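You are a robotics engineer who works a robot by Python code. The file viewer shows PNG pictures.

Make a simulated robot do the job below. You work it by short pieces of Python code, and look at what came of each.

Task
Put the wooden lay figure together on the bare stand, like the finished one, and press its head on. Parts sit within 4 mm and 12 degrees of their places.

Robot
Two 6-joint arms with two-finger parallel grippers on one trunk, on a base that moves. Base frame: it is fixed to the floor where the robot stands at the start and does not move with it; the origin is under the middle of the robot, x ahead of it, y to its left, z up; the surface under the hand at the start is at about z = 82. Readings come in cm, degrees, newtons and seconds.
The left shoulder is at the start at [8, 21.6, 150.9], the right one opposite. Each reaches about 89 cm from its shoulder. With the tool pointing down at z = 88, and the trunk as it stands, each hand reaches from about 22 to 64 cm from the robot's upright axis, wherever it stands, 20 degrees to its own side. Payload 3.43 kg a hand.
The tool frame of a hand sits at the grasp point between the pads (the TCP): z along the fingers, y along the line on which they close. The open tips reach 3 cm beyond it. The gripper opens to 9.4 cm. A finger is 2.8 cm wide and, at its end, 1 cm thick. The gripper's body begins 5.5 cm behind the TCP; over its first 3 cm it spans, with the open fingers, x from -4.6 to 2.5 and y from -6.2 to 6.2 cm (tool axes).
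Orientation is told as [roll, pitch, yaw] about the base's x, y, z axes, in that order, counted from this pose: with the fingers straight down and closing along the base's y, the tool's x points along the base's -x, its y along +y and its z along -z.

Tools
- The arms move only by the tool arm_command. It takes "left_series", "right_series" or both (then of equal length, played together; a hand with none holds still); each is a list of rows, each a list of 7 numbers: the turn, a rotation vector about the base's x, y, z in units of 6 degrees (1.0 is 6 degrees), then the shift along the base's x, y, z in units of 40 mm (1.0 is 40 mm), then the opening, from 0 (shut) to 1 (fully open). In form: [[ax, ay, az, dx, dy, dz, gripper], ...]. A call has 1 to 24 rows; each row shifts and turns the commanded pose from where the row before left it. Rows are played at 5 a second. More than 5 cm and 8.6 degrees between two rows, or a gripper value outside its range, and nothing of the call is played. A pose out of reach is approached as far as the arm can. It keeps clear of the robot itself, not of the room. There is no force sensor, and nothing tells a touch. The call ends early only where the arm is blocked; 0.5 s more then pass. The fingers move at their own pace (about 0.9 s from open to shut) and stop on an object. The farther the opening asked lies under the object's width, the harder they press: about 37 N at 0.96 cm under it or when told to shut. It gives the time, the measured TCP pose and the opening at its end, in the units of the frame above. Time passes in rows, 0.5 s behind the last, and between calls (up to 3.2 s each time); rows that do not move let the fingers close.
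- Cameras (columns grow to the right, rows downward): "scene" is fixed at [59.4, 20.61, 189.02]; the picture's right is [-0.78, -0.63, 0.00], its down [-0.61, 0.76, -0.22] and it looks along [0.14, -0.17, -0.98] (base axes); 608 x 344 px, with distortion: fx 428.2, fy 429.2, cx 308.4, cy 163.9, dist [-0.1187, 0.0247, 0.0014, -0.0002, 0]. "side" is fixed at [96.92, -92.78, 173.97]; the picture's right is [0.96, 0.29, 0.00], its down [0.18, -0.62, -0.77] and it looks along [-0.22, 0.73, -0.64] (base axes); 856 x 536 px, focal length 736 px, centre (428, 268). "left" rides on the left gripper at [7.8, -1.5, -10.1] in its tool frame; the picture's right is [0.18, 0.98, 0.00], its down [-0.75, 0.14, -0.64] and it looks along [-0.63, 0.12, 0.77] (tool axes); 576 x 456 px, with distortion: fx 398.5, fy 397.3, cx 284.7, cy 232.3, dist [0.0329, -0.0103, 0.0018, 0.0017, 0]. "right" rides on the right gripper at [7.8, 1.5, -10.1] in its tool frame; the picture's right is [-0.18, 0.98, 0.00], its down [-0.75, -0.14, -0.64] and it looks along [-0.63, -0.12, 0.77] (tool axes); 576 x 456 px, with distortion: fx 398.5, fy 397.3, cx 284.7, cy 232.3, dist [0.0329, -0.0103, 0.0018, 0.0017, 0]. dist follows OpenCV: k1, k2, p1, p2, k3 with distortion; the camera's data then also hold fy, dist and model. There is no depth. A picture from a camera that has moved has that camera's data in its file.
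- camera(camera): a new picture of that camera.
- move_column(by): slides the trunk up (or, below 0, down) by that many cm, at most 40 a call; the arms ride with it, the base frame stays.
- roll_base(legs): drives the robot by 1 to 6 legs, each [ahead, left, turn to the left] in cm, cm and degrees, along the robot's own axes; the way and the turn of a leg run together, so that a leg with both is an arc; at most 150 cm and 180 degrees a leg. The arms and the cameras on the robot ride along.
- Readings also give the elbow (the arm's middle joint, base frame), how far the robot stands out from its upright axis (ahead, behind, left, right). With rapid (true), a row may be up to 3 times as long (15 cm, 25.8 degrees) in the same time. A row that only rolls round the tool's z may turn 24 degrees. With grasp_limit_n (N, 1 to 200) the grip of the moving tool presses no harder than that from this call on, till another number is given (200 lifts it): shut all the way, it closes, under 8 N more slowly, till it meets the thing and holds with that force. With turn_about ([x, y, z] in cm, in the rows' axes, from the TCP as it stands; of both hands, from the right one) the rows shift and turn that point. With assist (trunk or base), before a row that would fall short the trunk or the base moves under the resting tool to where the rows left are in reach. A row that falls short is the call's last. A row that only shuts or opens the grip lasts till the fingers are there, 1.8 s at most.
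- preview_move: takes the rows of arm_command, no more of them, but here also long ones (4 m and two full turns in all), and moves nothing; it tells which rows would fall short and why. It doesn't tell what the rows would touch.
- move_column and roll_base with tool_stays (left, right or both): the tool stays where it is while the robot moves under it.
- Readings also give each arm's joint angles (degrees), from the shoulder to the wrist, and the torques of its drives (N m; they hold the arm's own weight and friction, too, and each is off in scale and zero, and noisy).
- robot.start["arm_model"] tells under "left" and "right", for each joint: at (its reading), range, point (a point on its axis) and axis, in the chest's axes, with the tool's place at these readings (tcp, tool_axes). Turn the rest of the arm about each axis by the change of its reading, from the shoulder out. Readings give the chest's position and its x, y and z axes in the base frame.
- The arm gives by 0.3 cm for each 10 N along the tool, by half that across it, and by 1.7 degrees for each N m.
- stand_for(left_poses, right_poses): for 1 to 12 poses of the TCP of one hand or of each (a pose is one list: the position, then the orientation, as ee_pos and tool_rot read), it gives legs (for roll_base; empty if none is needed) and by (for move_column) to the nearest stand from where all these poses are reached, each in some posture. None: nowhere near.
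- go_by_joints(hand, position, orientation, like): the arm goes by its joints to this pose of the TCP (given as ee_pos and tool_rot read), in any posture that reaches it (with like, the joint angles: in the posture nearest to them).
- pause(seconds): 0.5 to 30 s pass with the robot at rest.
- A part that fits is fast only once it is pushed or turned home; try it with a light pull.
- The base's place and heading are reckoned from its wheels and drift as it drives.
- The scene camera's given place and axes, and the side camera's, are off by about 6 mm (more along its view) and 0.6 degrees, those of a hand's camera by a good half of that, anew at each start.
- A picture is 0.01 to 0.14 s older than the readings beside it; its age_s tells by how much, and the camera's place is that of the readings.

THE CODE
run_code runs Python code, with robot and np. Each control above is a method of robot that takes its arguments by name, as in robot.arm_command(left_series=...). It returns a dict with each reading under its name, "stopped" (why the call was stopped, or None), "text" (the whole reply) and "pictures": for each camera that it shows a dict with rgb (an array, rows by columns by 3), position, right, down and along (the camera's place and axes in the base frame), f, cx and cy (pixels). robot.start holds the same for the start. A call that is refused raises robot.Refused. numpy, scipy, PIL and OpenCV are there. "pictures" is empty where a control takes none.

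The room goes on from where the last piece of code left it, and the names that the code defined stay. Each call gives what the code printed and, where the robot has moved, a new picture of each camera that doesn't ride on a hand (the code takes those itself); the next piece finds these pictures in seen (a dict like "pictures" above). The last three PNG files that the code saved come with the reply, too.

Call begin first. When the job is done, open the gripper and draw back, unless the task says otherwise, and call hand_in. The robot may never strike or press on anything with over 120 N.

Request:
begin()

```text
The code runs in /workdir/runs/start0.
clock: 0.0
left_ee_pos: [46.24, 43.96, 104.5]
left_tool_rot: [0.0, -0.1, 0.0]
left_gripper_width: 9.41
left_joint angles: [30.3, 15.7, 0.0, 95.6, 0.0, -111.3, -30.3]
left_joint torques: [0.44, 12.98, 0.12, 7.56, -0.24, 0.16, 0.13]
left_elbow: [19.57, 28.41, 116.75]
right_ee_pos: [38.97, -2.23, 104.54]
right_tool_rot: [0.1, -0.1, 0.0]
right_gripper_width: 9.38
right_joint angles: [-32.1, 3.9, 0.0, 111.1, 0.0, -115.0, 32.1]
right_joint torques: [-0.17, 9.49, 0.1, 6.42, 0.02, -0.09, 0.02]
right_elbow: [13.24, -18.26, 115.15]
trunk travel left (down, up): [-84.0, 0.0]
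robot x, y, heading: [0.05, -0.3, -0.0]
stands out: [51.5, 33.2, 50.1, 31.2]
chest position: [-0.03, -0.03, 150.76]
chest axes: [[1.0, 0.0, -0.0002], [0.0, 1.0, -0.0001], [0.0002, 0.0001, 1.0]]
at 0 s; pictures: scene, side
```

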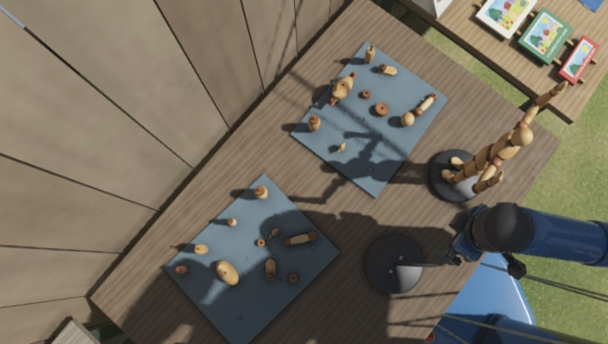

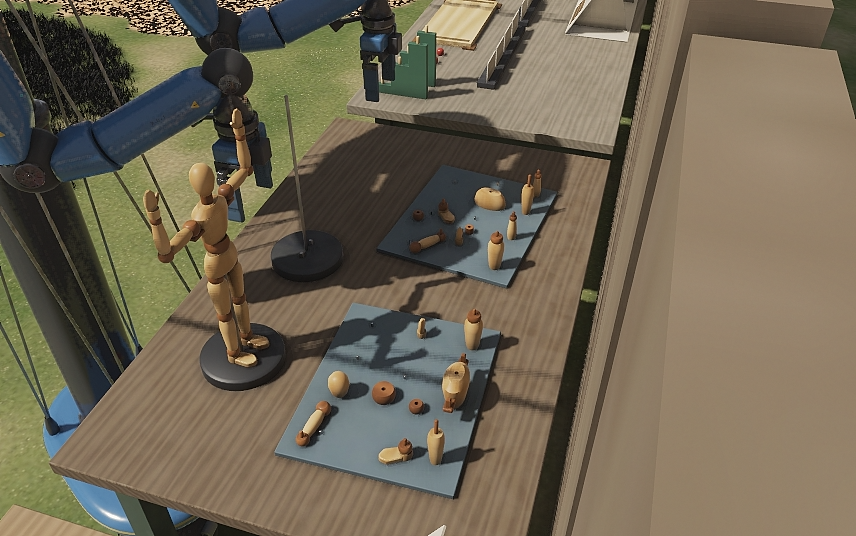

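```python
import cv2, json, time
from PIL import Image
s=robot.start
print(s.keys())
print(s['arm_model'])
for k,p in s['pictures'].items():
    print(k,{a:b for a,b in p.items() if a!='rgb'},p['rgb'].shape)
def save(name,rgb,box=None,sc=2):
    if box is not None:
        x0,y0,x1,y1=box; rgb=rgb[y0:y1,x0:x1]
    im=cv2.resize(np.ascontiguousarray(rgb),None,fx=sc,fy=sc,interpolation=cv2.INTER_CUBIC)
    Image.fromarray(im).save(name)
save('a.png',s['pictures']['side']['rgb'],(120,70,600,510),3)
save('b.png',s['pictures']['scene']['rgb'],(140,20,608,344),3)
```

```text
dict_keys(['stopped', 'text', 'clock', 'left_ee_pos', 'left_tool_rot', 'left_gripper_width', 'left_joint angles', 'left_joint torques', 'left_elbow', 'right_ee_pos', 'right_tool_rot', 'right_gripper_width', 'right_joint angles', 'right_joint torques', 'right_elbow', 'trunk travel left (down, up)', 'robot x, y, heading', 'stands out', 'chest position', 'chest axes', 'pictures', 'arm_model'])
{'left': {'at': [30.33, 15.71, 0.0, 95.57, 0.0, -111.28, -30.33], 'range': [[-107.0, 107.0], [-66.0, 124.0], [0.0, 0.0], [2.0, 147.0], [-164.0, 164.0], [-115.0, 115.0], [-172.0, 172.0]], 'point': [[7.97, 21.55, 10.21], [7.97, 21.55, 0.02], [10.51, 23.04, -10.44], [19.52, 28.31, -33.86], [28.86, 33.77, -33.62], [46.22, 43.93, -25.78], [46.23, 43.93, -32.78]], 'axis': [[-0.0002, -0.0001, 1.0], [0.5049, -0.8632, 0.0], [0.0, 0.0, 0.0], [0.5049, -0.8632, 0.0], [-0.8043, -0.4705, -0.3631], [0.5049, -0.8632, 0.0], [-0.0002, -0.0001, 1.0]], 'slides': [False, False, False, False, False, False, False], 'tcp': [46.23, 43.93, -46.28], 'tool_axes': [[-1.0, 0.0, -0.0002], [0.0, 1.0, 0.0001], [0.0002, 0.0001, -1.0]]}, 'right': {'at': [-32.13, 3.94, 0.0, 111.11, 0.0, -115.05, 32.13], 'range': [[-107.0, 107.0], [-66.0, 124.0], [0.0, 0.0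], [2.0, 147.0], [-164.0, 164.0], [-115.0, 115.0], [-172.0, 172.0]], 'point': [[7.97, -21.58, 10.21], [7.97, -21.58, 0.02], [8.61, -21.18, -10.83], [13.21, -18.28, -35.88], [22.34, -12.56, -34.93], [38.9, -2.15, -25.78], [38.9, -2.15, -32.78]], 'axis': [[0.0002, 0.0001, -1.0], [0.5318, -0.8469, 0.0], [0.0, 0.0, 0.0], [0.5318, -0.8469, 0.0], [0.7671, 0.4818, 0.4236], [0.5318, -0.8469, 0.0001], [0.0003, 0.0001, -1.0]], 'slides': [False, False, False, False, False, False, False], 'tcp': [38.91, -2.15, -46.28], 'tool_axes': [[-1.0, 0.0, -0.0003], [0.0, 1.0, 0.0001], [0.0003, 0.0001, -1.0]]}}
scene {'position': array([ 59.4 ,  20.61, 189.02]), 'right': array([-0.7788, -0.6273,  0.    ]), 'down': array([-0.6116,  0.7594, -0.2219]), 'along': array([ 0.1392, -0.1728, -0.9751]), 'f': 428.2, 'cx': 308.4, 'cy': 163.9, 'fy': 429.2, 'dist': array([-0.1187,  0.0247,  0.0014, -0.0002,  0.    ]), 'model': 'radial', 'age_s': 0.077} (344, 608, 3)
right {'position': array([ 31.31,  -0.63, 114.64]), 'right': array([1.849e-01, 9.827e-01, 9.000e-04]), 'down': array([ 0.7537, -0.1424,  0.6416]), 'along': array([ 0.6306, -0.1181, -0.7671]), 'f': 398.5, 'cx': 284.7, 'cy': 232.3, 'fy': 397.3, 'dist': array([ 0.0329, -0.0103,  0.0018,  0.0017,  0.    ]), 'model': 'radial', 'age_s': 0.084} (456, 576, 3)
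left {'position': array([ 38.52,  42.45, 114.67]), 'right': array([-1.854e-01,  9.827e-01,  5.000e-04]), 'down': array([0.7532, 0.1418, 0.6423]), 'along': array([ 0.6311,  0.1194, -0.7665]), 'f': 398.5, 'cx': 284.7, 'cy': 232.3, 'fy': 397.3, 'dist': array([ 0.0329, -0.0103,  0.0018,  0.0017,  0.    ]), 'model': 'radial', 'age_s': 0.073} (456, 576, 3)
side {'position': array([ 96.92, -92.78, 173.97]), 'right': array([0.9584, 0.2854, 0.    ]), 'down': array([ 0.1835, -0.6162, -0.7659]), 'along': array([-0.2186,  0.734 , -0.643 ]), 'f': 736.3, 'cx': 428.0, 'cy': 268.0, 'age_s': 0.079} (536, 856, 3)
at 0 s; pictures: a.png, b.png
```

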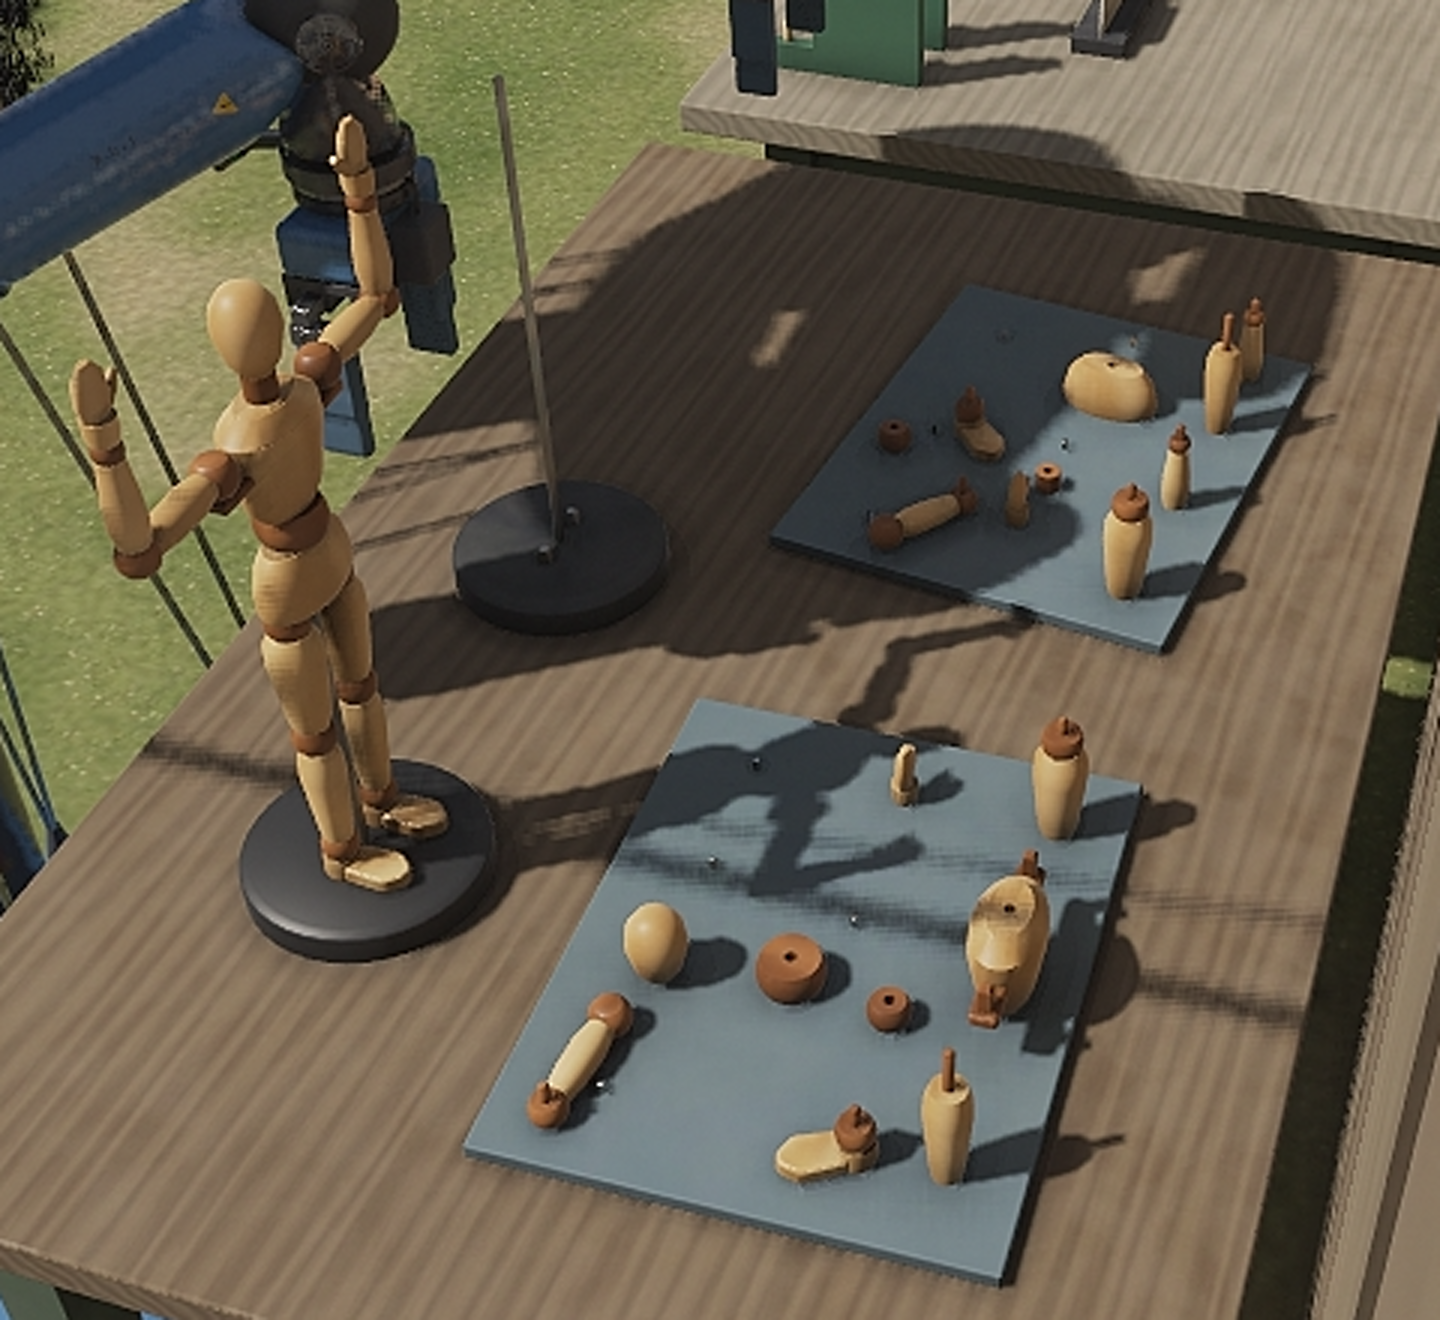

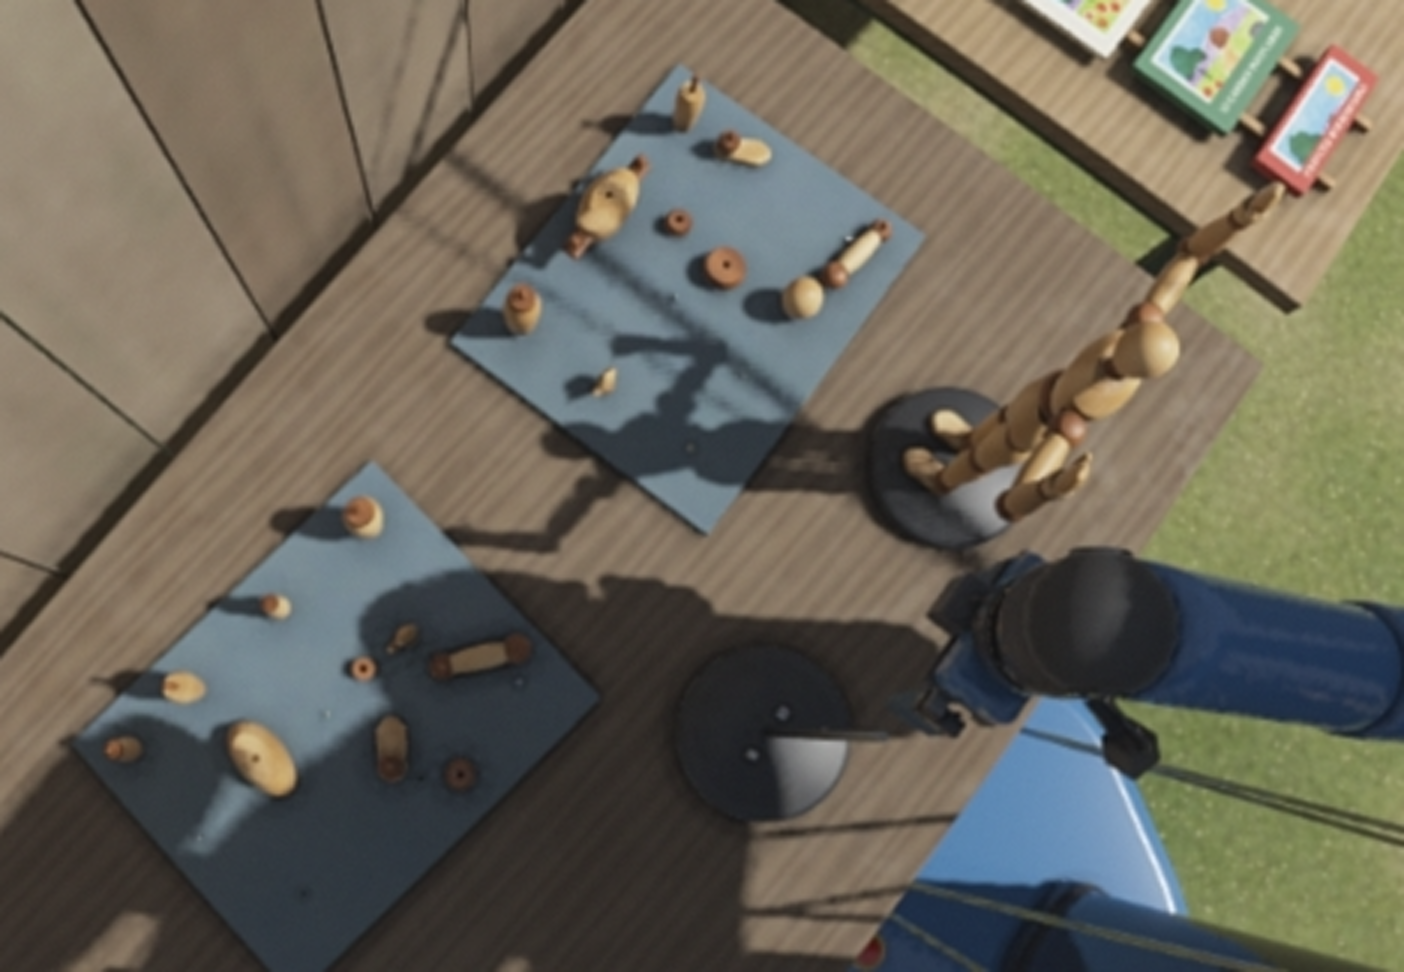

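```python
from scipy.spatial.transform import Rotation as Rot
from scipy.optimize import least_squares
np.set_printoptions(precision=2,suppress=True,linewidth=160)
def Kof(p): return np.array([[p['f'],0,p['cx']],[0,p.get('fy',p['f']),p['cy']],[0,0,1.]])
def Dof(p): return np.array(p.get('dist',np.zeros(5)),float)
def Rof(p): return np.array([p['right'],p['down'],p['along']],float)
def ray(p,uv):
    n=cv2.undistortPoints(np.array([[uv]],float),Kof(p),Dof(p))[0,0]
    d=Rof(p).T@np.array([n[0],n[1],1.]); return np.array(p['position'],float),d/np.linalg.norm(d)
def onz(p,uv,z):
    o,d=ray(p,uv); return o+d*(z-o[2])/d[2]
def proj(p,X):
    X=np.atleast_2d(np.array(X,float)); c=(X-p['position'])@Rof(p).T
    x=c[:,0]/c[:,2]; y=c[:,1]/c[:,2]; k1,k2,p1,p2,k3=Dof(p); r2=x*x+y*y
    f=1+k1*r2+k2*r2*r2+k3*r2**3
    xd=x*f+2*p1*x*y+p2*(r2+2*x*x); yd=y*f+p1*(r2+2*y*y)+2*p2*x*y
    K=Kof(p); o=np.stack([K[0,0]*xd+K[0,2],K[1,1]*yd+K[1,2]],1)
    return o[0] if len(o)==1 else o
def tri(obs):
    A=np.zeros((3,3));b=np.zeros(3)
    for p,uv in obs:
        o,d=ray(p,uv);M=np.eye(3)-np.outer(d,d);A+=M;b+=M@o
    X=np.linalg.solve(A,b)
    return X,[np.round(proj(p,X)-np.array(uv),1).tolist() for p,uv in obs]
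S0=s['pictures']['side'];C0=s['pictures']['scene']
sa=lambda u,v:((u+.5)/3-.5+120,(v+.5)/3-.5+70)
sb=lambda u,v:((u+.5)/3-.5+140,(v+.5)/3-.5+20)
pts={'rodtop':((498,77),(888,737)),'pinA':((544,553),(783,712)),'pinB':((573,514),(752,754)),
'headtop':((243,285),(1150,348)),'fig_handR':((85,362),(1280,186)),'fig_handL':((348,118),(1088,457)),
'kneeL':((893,424),(461,774)),'footL':((970,390),(392,770)),'neck':((1048,468),(362,668)),'pelvis':((1110,364),(255,758)),
'shinL':((1229,316),(170,688)),'foreA':((1256,300),(110,750)),'foreB':((1181,427),(268,604)),'thighL':((1133,486),(356,514)),
'thighR':((1064,718),(522,293)),'chest':((1009,908),(609,194)),'waist':((790,957),(726,264)),'kneeR':((889,1000),(679,219)),'shinR':((949,1052),(696,80)),'footR':((857,1107),(729,138)),'head':((655,935),(803,297)),'handR':((905,746),(607,377)),'handL':((1018,474),(402,637)),
'matR1':((466,1152),(923,235)),'matR2':((1001,1278),(682,66)),'matR3':((1141,786),(451,342)),'matR4':((699,699),(707,533)),'matL1':((773,539),(599,696)),'matL2':((1161,647),(373,461)),'matL3':((1313,366),(70,742))}
for k,(a,b) in pts.items():
    print(k,*tri([(S0,sa(*a)),(C0,sb(*b))]))
save('a.png',s['pictures']['left']['rgb']);save('b.png',s['pictures']['right']['rgb'])
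```

```text
rodtop [ 42.33   8.   117.24] [[0.6, 0.2], [0.6, 0.2]]
pinA [42.37  5.95 84.93] [[1.7, 0.2], [1.3, 0.4]]
pinB [42.45 10.17 84.98] [[1.2, 0.2], [0.9, 0.3]]
headtop [ 43.05 -19.1  120.03] [[3.2, 1.0], [2.6, 0.4]]
fig_handR [ 42.93 -30.63 123.32] [[1.8, 0.6], [1.3, 0.1]]
fig_handL [ 43.63  -9.45 123.73] [[1.2, 0.4], [1.1, 0.2]]
kneeL [59.54 25.79 85.02] [[1.1, 0.0], [0.9, 0.3]]
footL [64.02 28.89 86.68] [[0.4, 0.0], [0.3, 0.1]]
neck [70.95 24.37 84.7 ] [[1.2, -0.1], [0.9, 0.4]]
pelvis [72.73 34.93 86.65] [[1.3, -0.1], [1.1, 0.4]]
shinL [80.51 34.42 92.34] [[0.1, 0.0], [0.1, 0.0]]
foreA [81.5  41.25 89.66] [[0.5, -0.1], [0.4, 0.2]]
foreB [79.42 25.12 89.31] [[0.5, -0.0], [0.4, 0.2]]
thighL [78.24 15.5  91.2 ] [[0.7, -0.0], [0.5, 0.2]]
thighR [79.3  -6.41 91.54] [[1.2, -0.1], [0.8, 0.3]]
chest [ 79.54 -18.48  89.16] [[1.6, -0.1], [0.9, 0.4]]
waist [ 68.57 -21.4   84.95] [[1.8, 0.0], [1.0, 0.3]]
kneeR [ 74.28 -22.32  84.52] [[1.8, -0.0], [1.0, 0.4]]
shinR [ 79.67 -30.24  91.84] [[1.5, -0.0], [0.8, 0.3]]
footR [ 75.2  -30.47  86.29] [[1.8, 0.0], [0.9, 0.3]]
head [ 61.61 -22.8   85.93] [[1.8, 0.1], [1.1, 0.3]]
handR [70.24 -6.42 86.92] [[1.3, 0.0], [0.8, 0.3]]
handL [69.82 20.45 86.77] [[1.2, -0.1], [0.9, 0.4]]
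matR1 [ 56.62 -35.94  82.55] [[2.1, 0.2], [1.1, 0.3]]
matR2 [ 83.6  -35.33  82.65] [[0.4, 0.0], [0.2, 0.1]]
matR3 [83.1  -1.53 82.74] [[1.2, -0.1], [0.8, 0.3]]
matR4 [55.88 -2.13 82.94] [[1.4, 0.1], [1.0, 0.3]]
matL1 [54.77 14.07 82.73] [[0.8, 0.1], [0.6, 0.2]]
matL2 [81.64 10.71 82.82] [[0.8, -0.1], [0.6, 0.3]]
matL3 [85.91 44.28 82.97] [[0.9, -0.2], [0.7, 0.3]]
at 0 s; pictures: a.png, b.png
```

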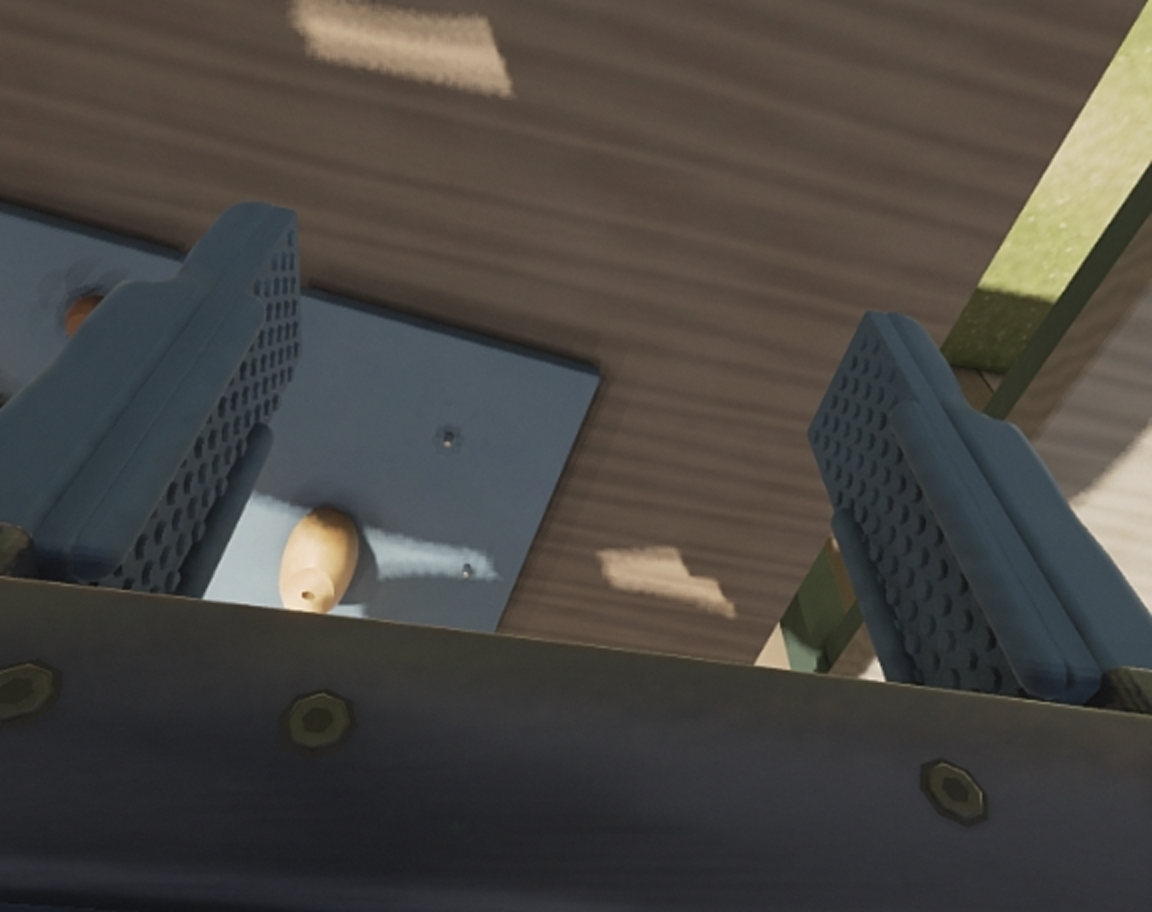

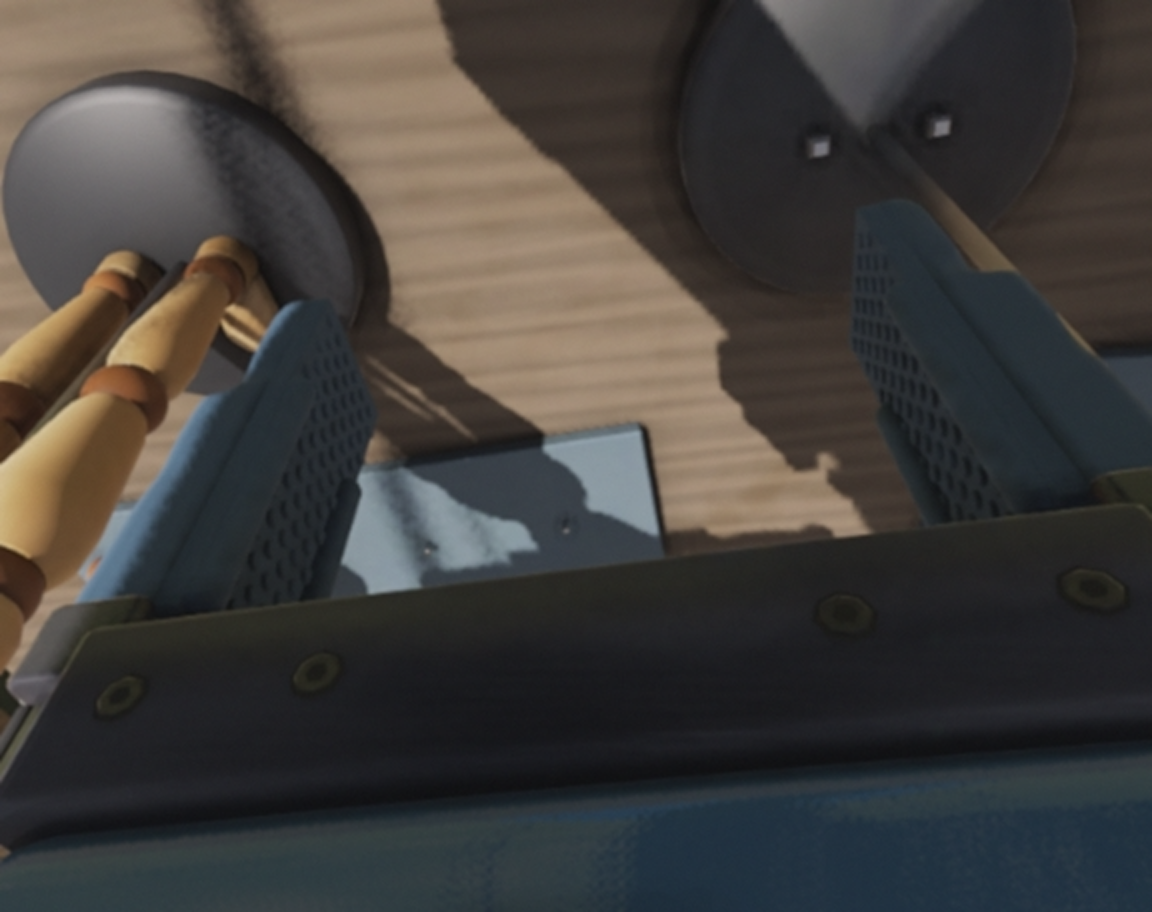

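```python
lib=r'''
import numpy as np, cv2, time, pickle
from PIL import Image
from scipy.spatial.transform import Rotation as Rot
R0=np.diag([-1.,1,-1])
def rv(v): return Rot.from_rotvec(np.radians(v)).as_matrix()
def Rz(a): return rv([0,0,a])
def Ry(a): return rv([0,a,0])
def Rx(a): return rv([a,0,0])
def rpy2R(r): return Rot.from_euler('xyz',r,degrees=True).as_matrix()@R0
def R2rpy(R): return Rot.from_matrix(R@R0.T).as_euler('xyz',degrees=True)
def logR(R): return np.degrees(Rot.from_matrix(R).as_rotvec())
def ori(az,tilt,flip=False,roll=0):
    # fingers point toward azimuth az, tilt from straight down; camera below/behind unless flip
    return Rz(az)@Ry(-tilt)@R0@Rz((180 if flip else 0)+roll)
def unit(v): v=np.array(v,float); return v/np.linalg.norm(v)
'''
exec(lib)
AM=s['arm_model']
def fk(h,q,chest=None):
    m=AM[h];R=np.eye(3);t=np.zeros(3);P=[];A=[]
    for i in range(7):
        p=np.array(m['point'][i]);a=np.array(m['axis'][i],float)
        P.append(R@p+t);A.append(R@a)
        if i==2: continue
        Ri=rv(unit(a)*(q[i]-m['at'][i])); t=R@(p-Ri@p)+t; R=R@Ri
    tcp=R@np.array(m['tcp'])+t; Rt=R@np.array(m['tool_axes']).T
    return tcp,Rt,np.array(P),np.array(A)
for h in('left','right'):
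    t,R,P,A=fk(h,[0]*7);print(h,t,'\n',R,'\n',P,'\n',A)
print(robot.preview_move(right_series=[[0,0,0,-3.5,0,0,1]])['text'])
print(robot.preview_move(left_series=[[0,0,0,2,0,0,1]])['text'])
import inspect
print([a for a in dir(robot) if not a.startswith('_')])
```

```text
left [  7.99  21.56 -88.47] 
 [[-1.  0.  0.]
 [ 0.  1.  0.]
 [-0.  0. -1.]] 
 [[  7.97  21.55  10.21]
 [  7.97  21.55   0.02]
 [  7.97  21.56 -10.85]
 [ 11.68  21.56 -36.22]
 [  7.98  21.56 -46.39]
 [  7.98  21.56 -67.97]
 [  7.99  21.56 -74.97]] 
 [[-0. -0.  1.]
 [-0. -1. -0.]
 [ 0.  0.  0.]
 [-0. -1. -0.]
 [-0. -0.  1.]
 [-0. -1. -0.]
 [-0. -0.  1.]]
right [  8.   -21.56 -88.48] 
 [[-1. -0.  0.]
 [-0.  1.  0.]
 [-0.  0. -1.]] 
 [[  7.97 -21.58  10.21]
 [  7.97 -21.58   0.02]
 [  7.98 -21.58 -10.86]
 [ 11.68 -21.57 -36.22]
 [  7.98 -21.58 -46.38]
 [  7.99 -21.56 -67.98]
 [  7.99 -21.56 -74.98]] 
 [[ 0.  0. -1.]
 [-0. -1. -0.]
 [ 0.  0.  0.]
 [-0. -1. -0.]
 [ 0.  0. -1.]
 [ 0. -1. -0.]
 [ 0.  0. -1.]]
right hand would fall short: row 1 (row 1: joint 5 at its end (1 is at the shoulder); short by 8.1 cm and 0.0 degrees; another posture of the arm reaches the last pose; with assist the robot looks for a place from which the rows are in reach)
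every row is in reach
['Refused', 'start']
at 0 s; pictures: scene, side
```

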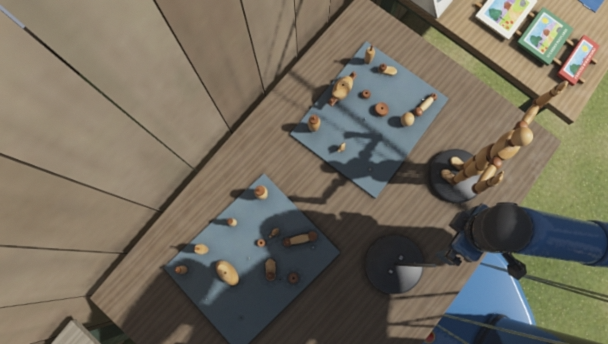

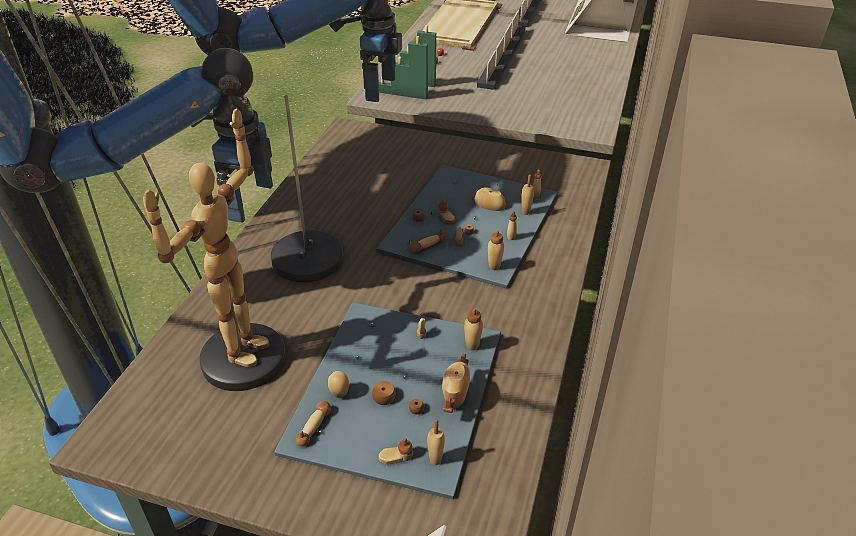

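```python
lib2=r'''
SG={'left':1,'right':-1}
UA=np.array([3.71,0,-36.24]);FA=np.array([-3.70,0,-31.76]);LT=20.5
LIM=np.array([[-107,107],[-66,124],[-1,1],[2,147],[-164,164],[-115,115],[-172,172.]])
def _rz(a):
    c,s_=np.cos(np.radians(a)),np.sin(np.radians(a));return np.array([[c,-s_,0],[s_,c,0],[0,0,1.]])
def _ry(a):
    c,s_=np.cos(np.radians(a)),np.sin(np.radians(a));return np.array([[c,0,s_],[0,1,0],[-s_,0,c]])
def wrap(a): return (a+180)%360-180
def FK(h,q,B):
    # B=(x,y,heading,chest z)
    g=SG[h];Rb=_rz(B[2]);S=np.array([B[0],B[1],B[3]])+Rb@np.array([7.97,g*21.56,0.02])
    R1=Rb@_rz(g*q[0])@_ry(-q[1]);E=S+R1@UA;R2=R1@_ry(-q[3]);W=E+R2@FA
    R=R2@_rz(g*q[4])@_ry(-q[5])@_rz(g*q[6])@R0
    return W+R[:,2]*LT,R,S,E,W
_a=np.linalg.norm(UA);_b=np.linalg.norm(FA);_aa=np.degrees(np.arctan2(UA[0],-UA[2]));_ab=np.degrees(np.arctan2(FA[0],-FA[2]))
def IK(h,p,R,B,mar=0):
    g=SG[h];Rb=_rz(B[2]);S=np.array([B[0],B[1],B[3]])+Rb@np.array([7.97,g*21.56,0.02])
    w=Rb.T@(np.array(p)-R[:,2]*LT-S);d=np.linalg.norm(w)
    c=(d*d-_a*_a-_b*_b)/(2*_a*_b)
    if abs(c)>1: return []
    e=np.degrees(np.arccos(c));q4=e+_aa-_ab
    q1=np.degrees(np.arctan2(w[1],w[0]));r=np.hypot(w[0],w[1])
    al=np.degrees(np.arctan2(r,-w[2]))-np.degrees(np.arctan2(_b*np.sin(np.radians(e)),_a+_b*c));q2=al-_aa
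    M=(Rb@_rz(q1)@_ry(-q2-q4)).T@R@R0.T
    out=[]
    for sg in(1,-1):
        b=sg*np.arccos(np.clip(M[2,2],-1,1))
        q5=np.degrees(np.arctan2(sg*M[1,2],sg*M[0,2]));q7=np.degrees(np.arctan2(sg*M[2,1],-sg*M[2,0]))
        q=np.array([g*q1,q2,0,q4,g*q5,-np.degrees(b),g*q7]);m=np.array([mar,mar,0,mar,mar,mar,mar])
        if np.all(q>=LIM[:,0]+m)and np.all(q<=LIM[:,1]-m): out.append(q)
    return out
class ST: pass
st=ST()
def upd(r):
    if 'left_ee_pos' in r: st.r=r
    if r.get('stopped'): print('STOPPED:',r['stopped'])
    return r
def pose(h): return np.array(st.r[h+'_ee_pos'],float),rpy2R(st.r[h+'_tool_rot'])
def joints(h): return np.array(st.r[h+'_joint angles'],float)
def base():
    c=st.r['chest position'];A=np.array(st.r['chest axes']);return np.array([c[0],c[1],np.degrees(np.arctan2(A[0][1],A[0][0])),c[2]])
def status():
    for h in('left','right'):
        print(h,np.array(st.r[h+'_ee_pos']),np.array(st.r[h+'_tool_rot']),'w',st.r[h+'_gripper_width'],'q',joints(h))
    print('base',base(),st.r['robot x, y, heading'],'t',st.r['clock'])
GR={'left':1.,'right':1.}
def mkrows(p0,Ra,p,R,g,step=3.,astep=7.):
    dp=np.array(p,float)-p0;dr=logR(R@Ra.T)
    n=max(1,int(np.ceil(max(np.linalg.norm(dp)/step,np.linalg.norm(dr)/astep))))
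    return [list(map(float,list(dr/n/6)+list(dp/n/4)+[g]))]*n
def play(h,rows,**kw):
    for i in range(0,len(rows),24):
        r=upd(robot.arm_command(**{h+'_series':rows[i:i+24]},**kw))
        if r.get('stopped'): return r
    return r
CAMN={'left':np.array([7.8,-1.5,-10.1]),'right':np.array([7.8,1.5,-10.1])}
PICS=[]
def snap(h,tag=''):
    r=upd(robot.camera(camera=h));p=dict(r['pictures'][h]);p['cam']=h;p['tag']=tag;p['id']=len(PICS)
    p['base']=base();p['ep']=st.ep
    if h in SG: p['tp'],p['tR']=pose(h);p['w']=st.r[h+'_gripper_width'];p['q']=joints(h)
    PICS.append(p);return p
st.ep=0
'''
exec(lib2);st.r=s
for h in SG:
    p,R=pose(h);print(FK(h,joints(h),base())[0],p,IK(h,p,R,base()))
    c=s['pictures'][h];print(R.T@(c['position']-p),'\n',np.round(Rof(c)@R,4))
R=ori(-100,45);P=np.array([46,30,108.])
p0,Ra=pose('left')
for t in np.linspace(0,1,6):
    print(IK('left',p0+(P-p0)*t,rv(logR(R@Ra.T)*t)@Ra,base()))
```

```text
[ 46.2   43.89 104.49] [ 46.24  43.96 104.5 ] [array([  30.38,   15.77,    0.  ,   95.53,    0.05, -111.21,  -30.36])]
[  7.7   -1.51 -10.18] 
 [[ 0.19  0.98 -0.  ]
 [-0.75  0.14 -0.64]
 [-0.63  0.12  0.77]]
[ 38.87  -2.19 104.45] [ 38.97  -2.23 104.54] []
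[  7.64   1.62 -10.11] 
 [[-0.18  0.98  0.  ]
 [-0.75 -0.14 -0.64]
 [-0.63 -0.12  0.77]]
[array([  30.38,   15.77,    0.  ,   95.53,    0.05, -111.21,  -30.36])]
[array([  32.02,   13.74,    0.  ,   99.11,   11.06, -112.65,  -46.63])]
[]
[]
[]
[]
at 0 s; pictures: none, as the robot has not moved
```

```python
lib3=r'''
CAMR={h:Rof(s['pictures'][h])@rpy2R(s[h+'_tool_rot']) for h in SG}
for h in SG:
    u,_,vt=np.linalg.svd(CAMR[h]);CAMR[h]=u@vt
def lookpose(h,C,T,roll,v=170):
    # tool pose with camera at C, pixel (285,v) on T; roll=0: picture upside down (camera under tool)
    d=unit(np.array(T,float)-C);up=np.array([0,0,1.]) if abs(d[2])<0.98 else np.array([1.,0,0])
    dn=unit(up-d*(d@up));rt=np.cross(dn,d);Rc=np.array([rt,dn,d])
    Rc=_rz(roll)@Rc
    Rc=Rx(np.degrees(np.arctan((232.3-v)/398)))@Rc
    R=Rc.T@CAMR[h];return np.array(C,float)-R@CAMN[h],R
def pathq(h,p0,Ra,p,R,q0,B,mar=1,n=None):
    dr=logR(R@Ra.T);n=n or max(2,int(np.linalg.norm(p-p0)/2+np.linalg.norm(dr)/4));Q=[];q=q0
    for t in np.linspace(0,1,n+1)[1:]:
        L=IK(h,p0+(p-p0)*t,rv(dr*t)@Ra,B,mar)
        if not L: return None
        qn=min(L,key=lambda a:np.abs(a-q).max())
        if np.abs(qn-q).max()>40: return None
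        q=qn;Q.append(q)
    return Q
def up(p,sc=2,box=None):
    rgb=p['rgb']
    if box is not None: rgb=rgb[max(0,box[1]):box[3],max(0,box[0]):box[2]]
    return cv2.resize(np.ascontiguousarray(rgb),None,fx=sc,fy=sc,interpolation=cv2.INTER_CUBIC)
def gam(im,g=0.7): return (255*(im/255.)**g).astype(np.uint8)
def sv(n,im): Image.fromarray(im).save(n)
'''
exec(lib3)
p0,Ra=pose('left')
for C in ([46,38,112],[52,38,112],[55,35,108]):
  for roll in range(-180,180,30):
    p,R=lookpose('left',np.array(C,float),[40,-2,107],roll)
    L=IK('left',p,R,base(),2)
    Q=pathq('left',p0,Ra,p,R,joints('left'),base())
    print(C,roll,p,R[:,2],L[:1],Q is not None)
```

```text
[46, 38, 112] -180 [ 44.13  25.69 108.83] [-0.13 -0.9   0.41] [] False
[46, 38, 112] -150 [ 43.33  25.78 109.06] [ 0.12 -0.93  0.34] [] False
[46, 38, 112] -120 [ 42.75  25.79 109.65] [ 0.31 -0.94  0.15] [array([  39.57,    3.66,    0.  ,   78.01,   95.94, -112.14,  134.15])] False
[46, 38, 112] -90 [ 42.53  25.73 110.46] [ 0.38 -0.92 -0.11] [array([  40.71,   -0.55,    0.  ,   93.83,   84.67, -108.31,  167.13])] False
[46, 38, 112] -60 [ 42.74  25.59 111.25] [ 0.32 -0.88 -0.36] [array([  37.94,    0.65,    0.  ,  103.32,   72.41, -111.47, -160.59])] True
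[46, 38, 112] -30 [ 43.32  25.44 111.83] [ 0.14 -0.83 -0.55] [] False
[46, 38, 112] 0 [ 44.11  25.29 112.04] [-0.12 -0.78 -0.62] [] False
[46, 38, 112] 30 [ 44.91  25.2  111.81] [-0.37 -0.75 -0.55] [] False
[46, 38, 112] 60 [ 45.5   25.18 111.22] [-0.56 -0.74 -0.36] [] False
[46, 38, 112] 90 [ 45.72  25.25 110.42] [-0.64 -0.77 -0.1 ] [] False
[46, 38, 112] 120 [ 45.51  25.38 109.62] [-0.57 -0.81  0.15] [] False
[46, 38, 112] 150 [ 44.93  25.54 109.04] [-0.39 -0.86  0.34] [] False
[52, 38, 112] -180 [ 48.4   26.07 108.88] [-0.26 -0.87  0.41] [] False
[52, 38, 112] -150 [ 47.62  26.27 109.11] [-0.01 -0.94  0.34] [] False
[52, 38, 112] -120 [ 47.04  26.37 109.7 ] [ 0.17 -0.97  0.15] [] False
[52, 38, 112] -90 [ 46.82  26.34 110.5 ] [ 0.25 -0.96 -0.1 ] [array([  36.01,   10.  ,    0.  ,   81.04,   84.07, -111.55,  164.58])] False
[52, 38, 112] -60 [ 47.01  26.18 111.3 ] [ 0.19 -0.91 -0.36] [] False
[52, 38, 112] -30 [ 47.56  25.94 111.88] [ 0.02 -0.84 -0.54] [] False
[52, 38, 112] 0 [ 48.33  25.69 112.09] [-0.23 -0.76 -0.61] [] False
[52, 38, 112] 30 [ 49.1   25.48 111.86] [-0.48 -0.69 -0.54] [] False
[52, 38, 112] 60 [ 49.68  25.38 111.27] [-0.66 -0.66 -0.36] [] False
[52, 38, 112] 90 [ 49.91  25.42 110.46] [-0.74 -0.67 -0.1 ] [] False
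[52, 38, 112] 120 [ 49.72  25.57 109.67] [-0.68 -0.72  0.15] [] False
[52, 38, 112] 150 [ 49.17  25.81 109.09] [-0.51 -0.79  0.34] [] False
[55, 35, 108] -180 [ 50.21  23.24 106.07] [-0.33 -0.81  0.49] [] False
[55, 35, 108] -150 [ 49.46  23.53 106.29] [-0.09 -0.9   0.42] [] False
[55, 35, 108] -120 [ 48.92  23.74 106.89] [ 0.09 -0.97  0.24] [] False
[55, 35, 108] -90 [ 48.72  23.8  107.7 ] [ 0.15 -0.99 -0.02] [array([  30.91,   15.12,    0.  ,   65.92,   85.05, -111.5 ,  158.42])] False
[55, 35, 108] -60 [ 48.92  23.69 108.5 ] [ 0.09 -0.96 -0.28] [] True
[55, 35, 108] -30 [ 49.47  23.45 109.09] [-0.08 -0.88 -0.47] [] False
[55, 35, 108] 0 [ 50.22  23.15 109.29] [-0.32 -0.78 -0.54] [] False
[55, 35, 108] 30 [ 50.96  22.85 109.07] [-0.56 -0.69 -0.47] [] False
[55, 35, 108] 60 [ 51.51  22.64 108.47] [-0.73 -0.62 -0.28] [] False
[55, 35, 108] 90 [ 51.71  22.58 107.66] [-0.8  -0.6  -0.02] [] False
[55, 35, 108] 120 [ 51.51  22.69 106.86] [-0.74 -0.63  0.24] [] False
[55, 35, 108] 150 [ 50.96  22.93 106.27] [-0.56 -0.71  0.42] [] False
at 0 s; pictures: none, as the robot has not moved
```

```python
def mv(h,p=None,R=None,g=None,step=3.,astep=7.,check=True,**kw):
    p0,Ra=pose(h);p=p0 if p is None else np.array(p,float);R=Ra if R is None else R
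    if g is not None: GR[h]=g
    if check and pathq(h,p0,Ra,p,R,joints(h),base(),0) is None: raise RuntimeError('path not feasible')
    r=play(h,mkrows(p0,Ra,p,R,GR[h],step,astep),**kw)
    p1,R1=pose(h);return p1-p,logR(R1@R.T)
p,R=lookpose('left',np.array([46,38,112.]),[40,-2,107],-60)
print(mv('left',p,R));status()
a=snap('left');sv('a.png',gam(up(a)))
```

```text
(array([ 0.04,  0.02, -0.01]), array([-0.04,  0.04, -0.05]))
left [ 42.78  25.61 111.24] [  68.4  -11.4 -155.6] w 9.41 q [  38.     0.7    0.   103.2   72.4 -111.6 -160.6]
right [ 39.    -2.23 104.51] [ 0.1 -0.1  0. ] w 9.38 q [ -32.1    4.     0.   111.     0.  -115.    32.1]
base [ -0.01  -0.03   0.   150.76] [0.05, -0.3, -0.0] t 4.9
at 5 s; pictures: scene, side, a.png
```

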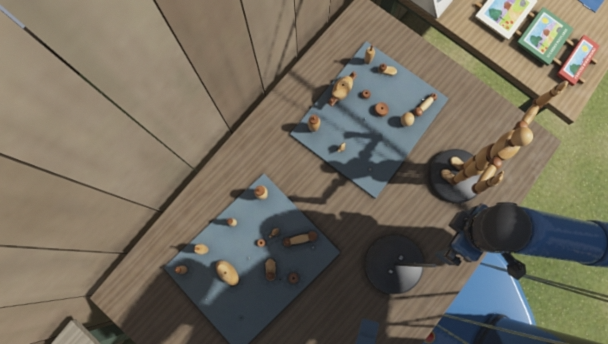

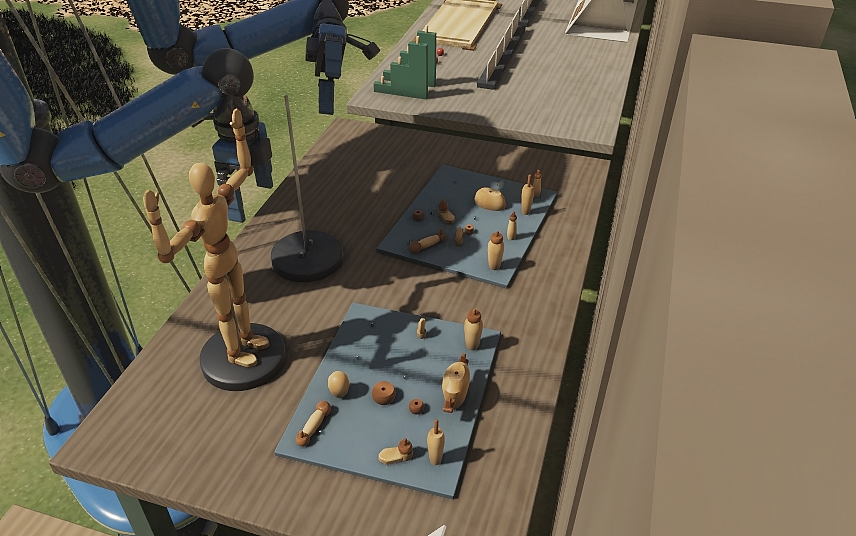

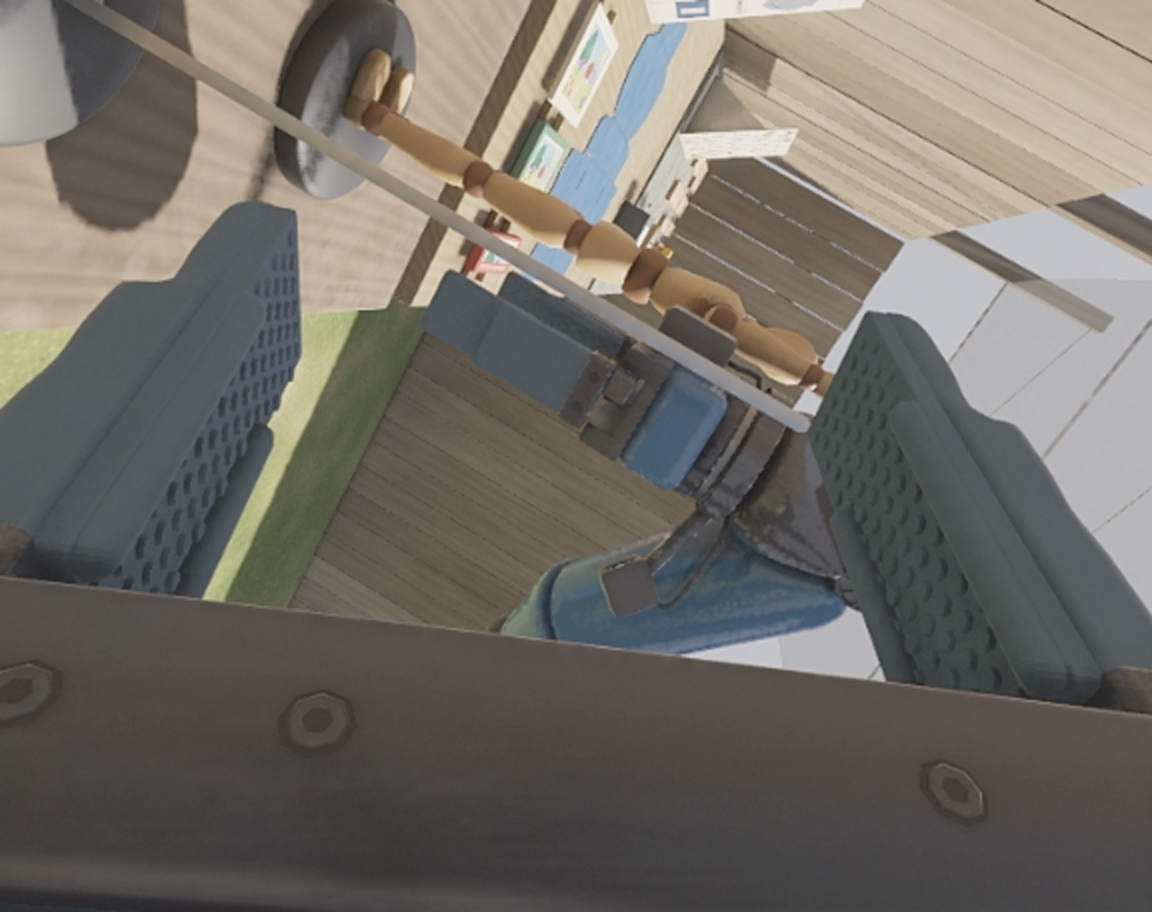

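```python
lib4=r'''
def sample(p,X):
    sh=X.shape[:2];uv=proj(p,X.reshape(-1,3)).reshape(sh+(2,)).astype(np.float32)
    c=(X-p['position'])@Rof(p).T
    uv[(c[...,2]<0.5)|(np.hypot(c[...,0],c[...,1])>1.15*c[...,2])]=-100
    return cv2.remap(np.ascontiguousarray(p['rgb']),uv[...,0],uv[...,1],cv2.INTER_CUBIC)
def plane(p,O,ex,ey,xr,yr,ppc=40,grid=1,g=0.75,lab=True):
    # metric view; ex to the right, ey up
    O,ex,ey=[np.array(a,float) for a in(O,ex,ey)]
    xs=np.arange(xr[0],xr[1],1/ppc);ys=np.arange(yr[1],yr[0],-1/ppc)
    X=O+xs[None,:,None]*ex+ys[:,None,None]*ey;im=gam(sample(p,X),g).copy()
    if grid:
        for x in np.arange(np.ceil(xr[0]/grid)*grid,xr[1],grid):
            u=int(round((x-xr[0])*ppc))
            for y in np.arange(np.ceil(yr[0]/grid)*grid,yr[1],grid):
                v=int(round((yr[1]-y)*ppc));cv2.drawMarker(im,(u,v),(0,255,255),cv2.MARKER_CROSS,3,1)
            if lab: cv2.putText(im,'%g'%round(x,2),(u-8,12),0,0.38,(255,255,0),1,cv2.LINE_AA)
        if lab:
            for y in np.arange(np.ceil(yr[0]/grid)*grid,yr[1],grid):
                cv2.putText(im,'%g'%round(y,2),(1,int((yr[1]-y)*ppc)+4),0,0.38,(255,255,0),1,cv2.LINE_AA)
    return im
def virt(p,T,span,px=500,py=None,upv=None):
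    # virtual upright camera aimed at T; span = width in cm at T
    T=np.array(T,float);d=T-p['position'];D=np.linalg.norm(d);d/=D;py=py or px
    u=np.array(upv,float) if upv is not None else (np.array([0,0,1.]) if abs(d[2])<0.93 else np.array([1.,0,0]))
    dn=-unit(u-d*(d@u));rt=np.cross(dn,d);f=px*D/span
    v={'position':p['position'],'right':rt,'down':dn,'along':d,'f':f,'cx':(px-1)/2,'cy':(py-1)/2,'src':p}
    xs=(np.arange(px)-v['cx'])/f;ys=(np.arange(py)-v['cy'])/f
    X=p['position']+D*(d+xs[None,:,None]*rt+ys[:,None,None]*dn);v['rgb']=sample(p,X);return v
def tile(ims,n=None):
    n=n or len(ims);H=max(i.shape[0] for i in ims);W=max(i.shape[1] for i in ims)
    ims=[np.pad(i,((0,H-i.shape[0]),(0,W-i.shape[1]),(0,0))) for i in ims]
    while len(ims)%n: ims.append(np.zeros_like(ims[0]))
    return np.vstack([np.hstack(ims[i:i+n]) for i in range(0,len(ims),n)])
'''
exec(lib4)
tp,tR=pose('right')
sv('a.png',plane(a,tp+[0,1.5,0],[-1,0,0],[0,0,1],(-9,14),(-5,24),30))
```

```text
at 5 s; pictures: a.png
```

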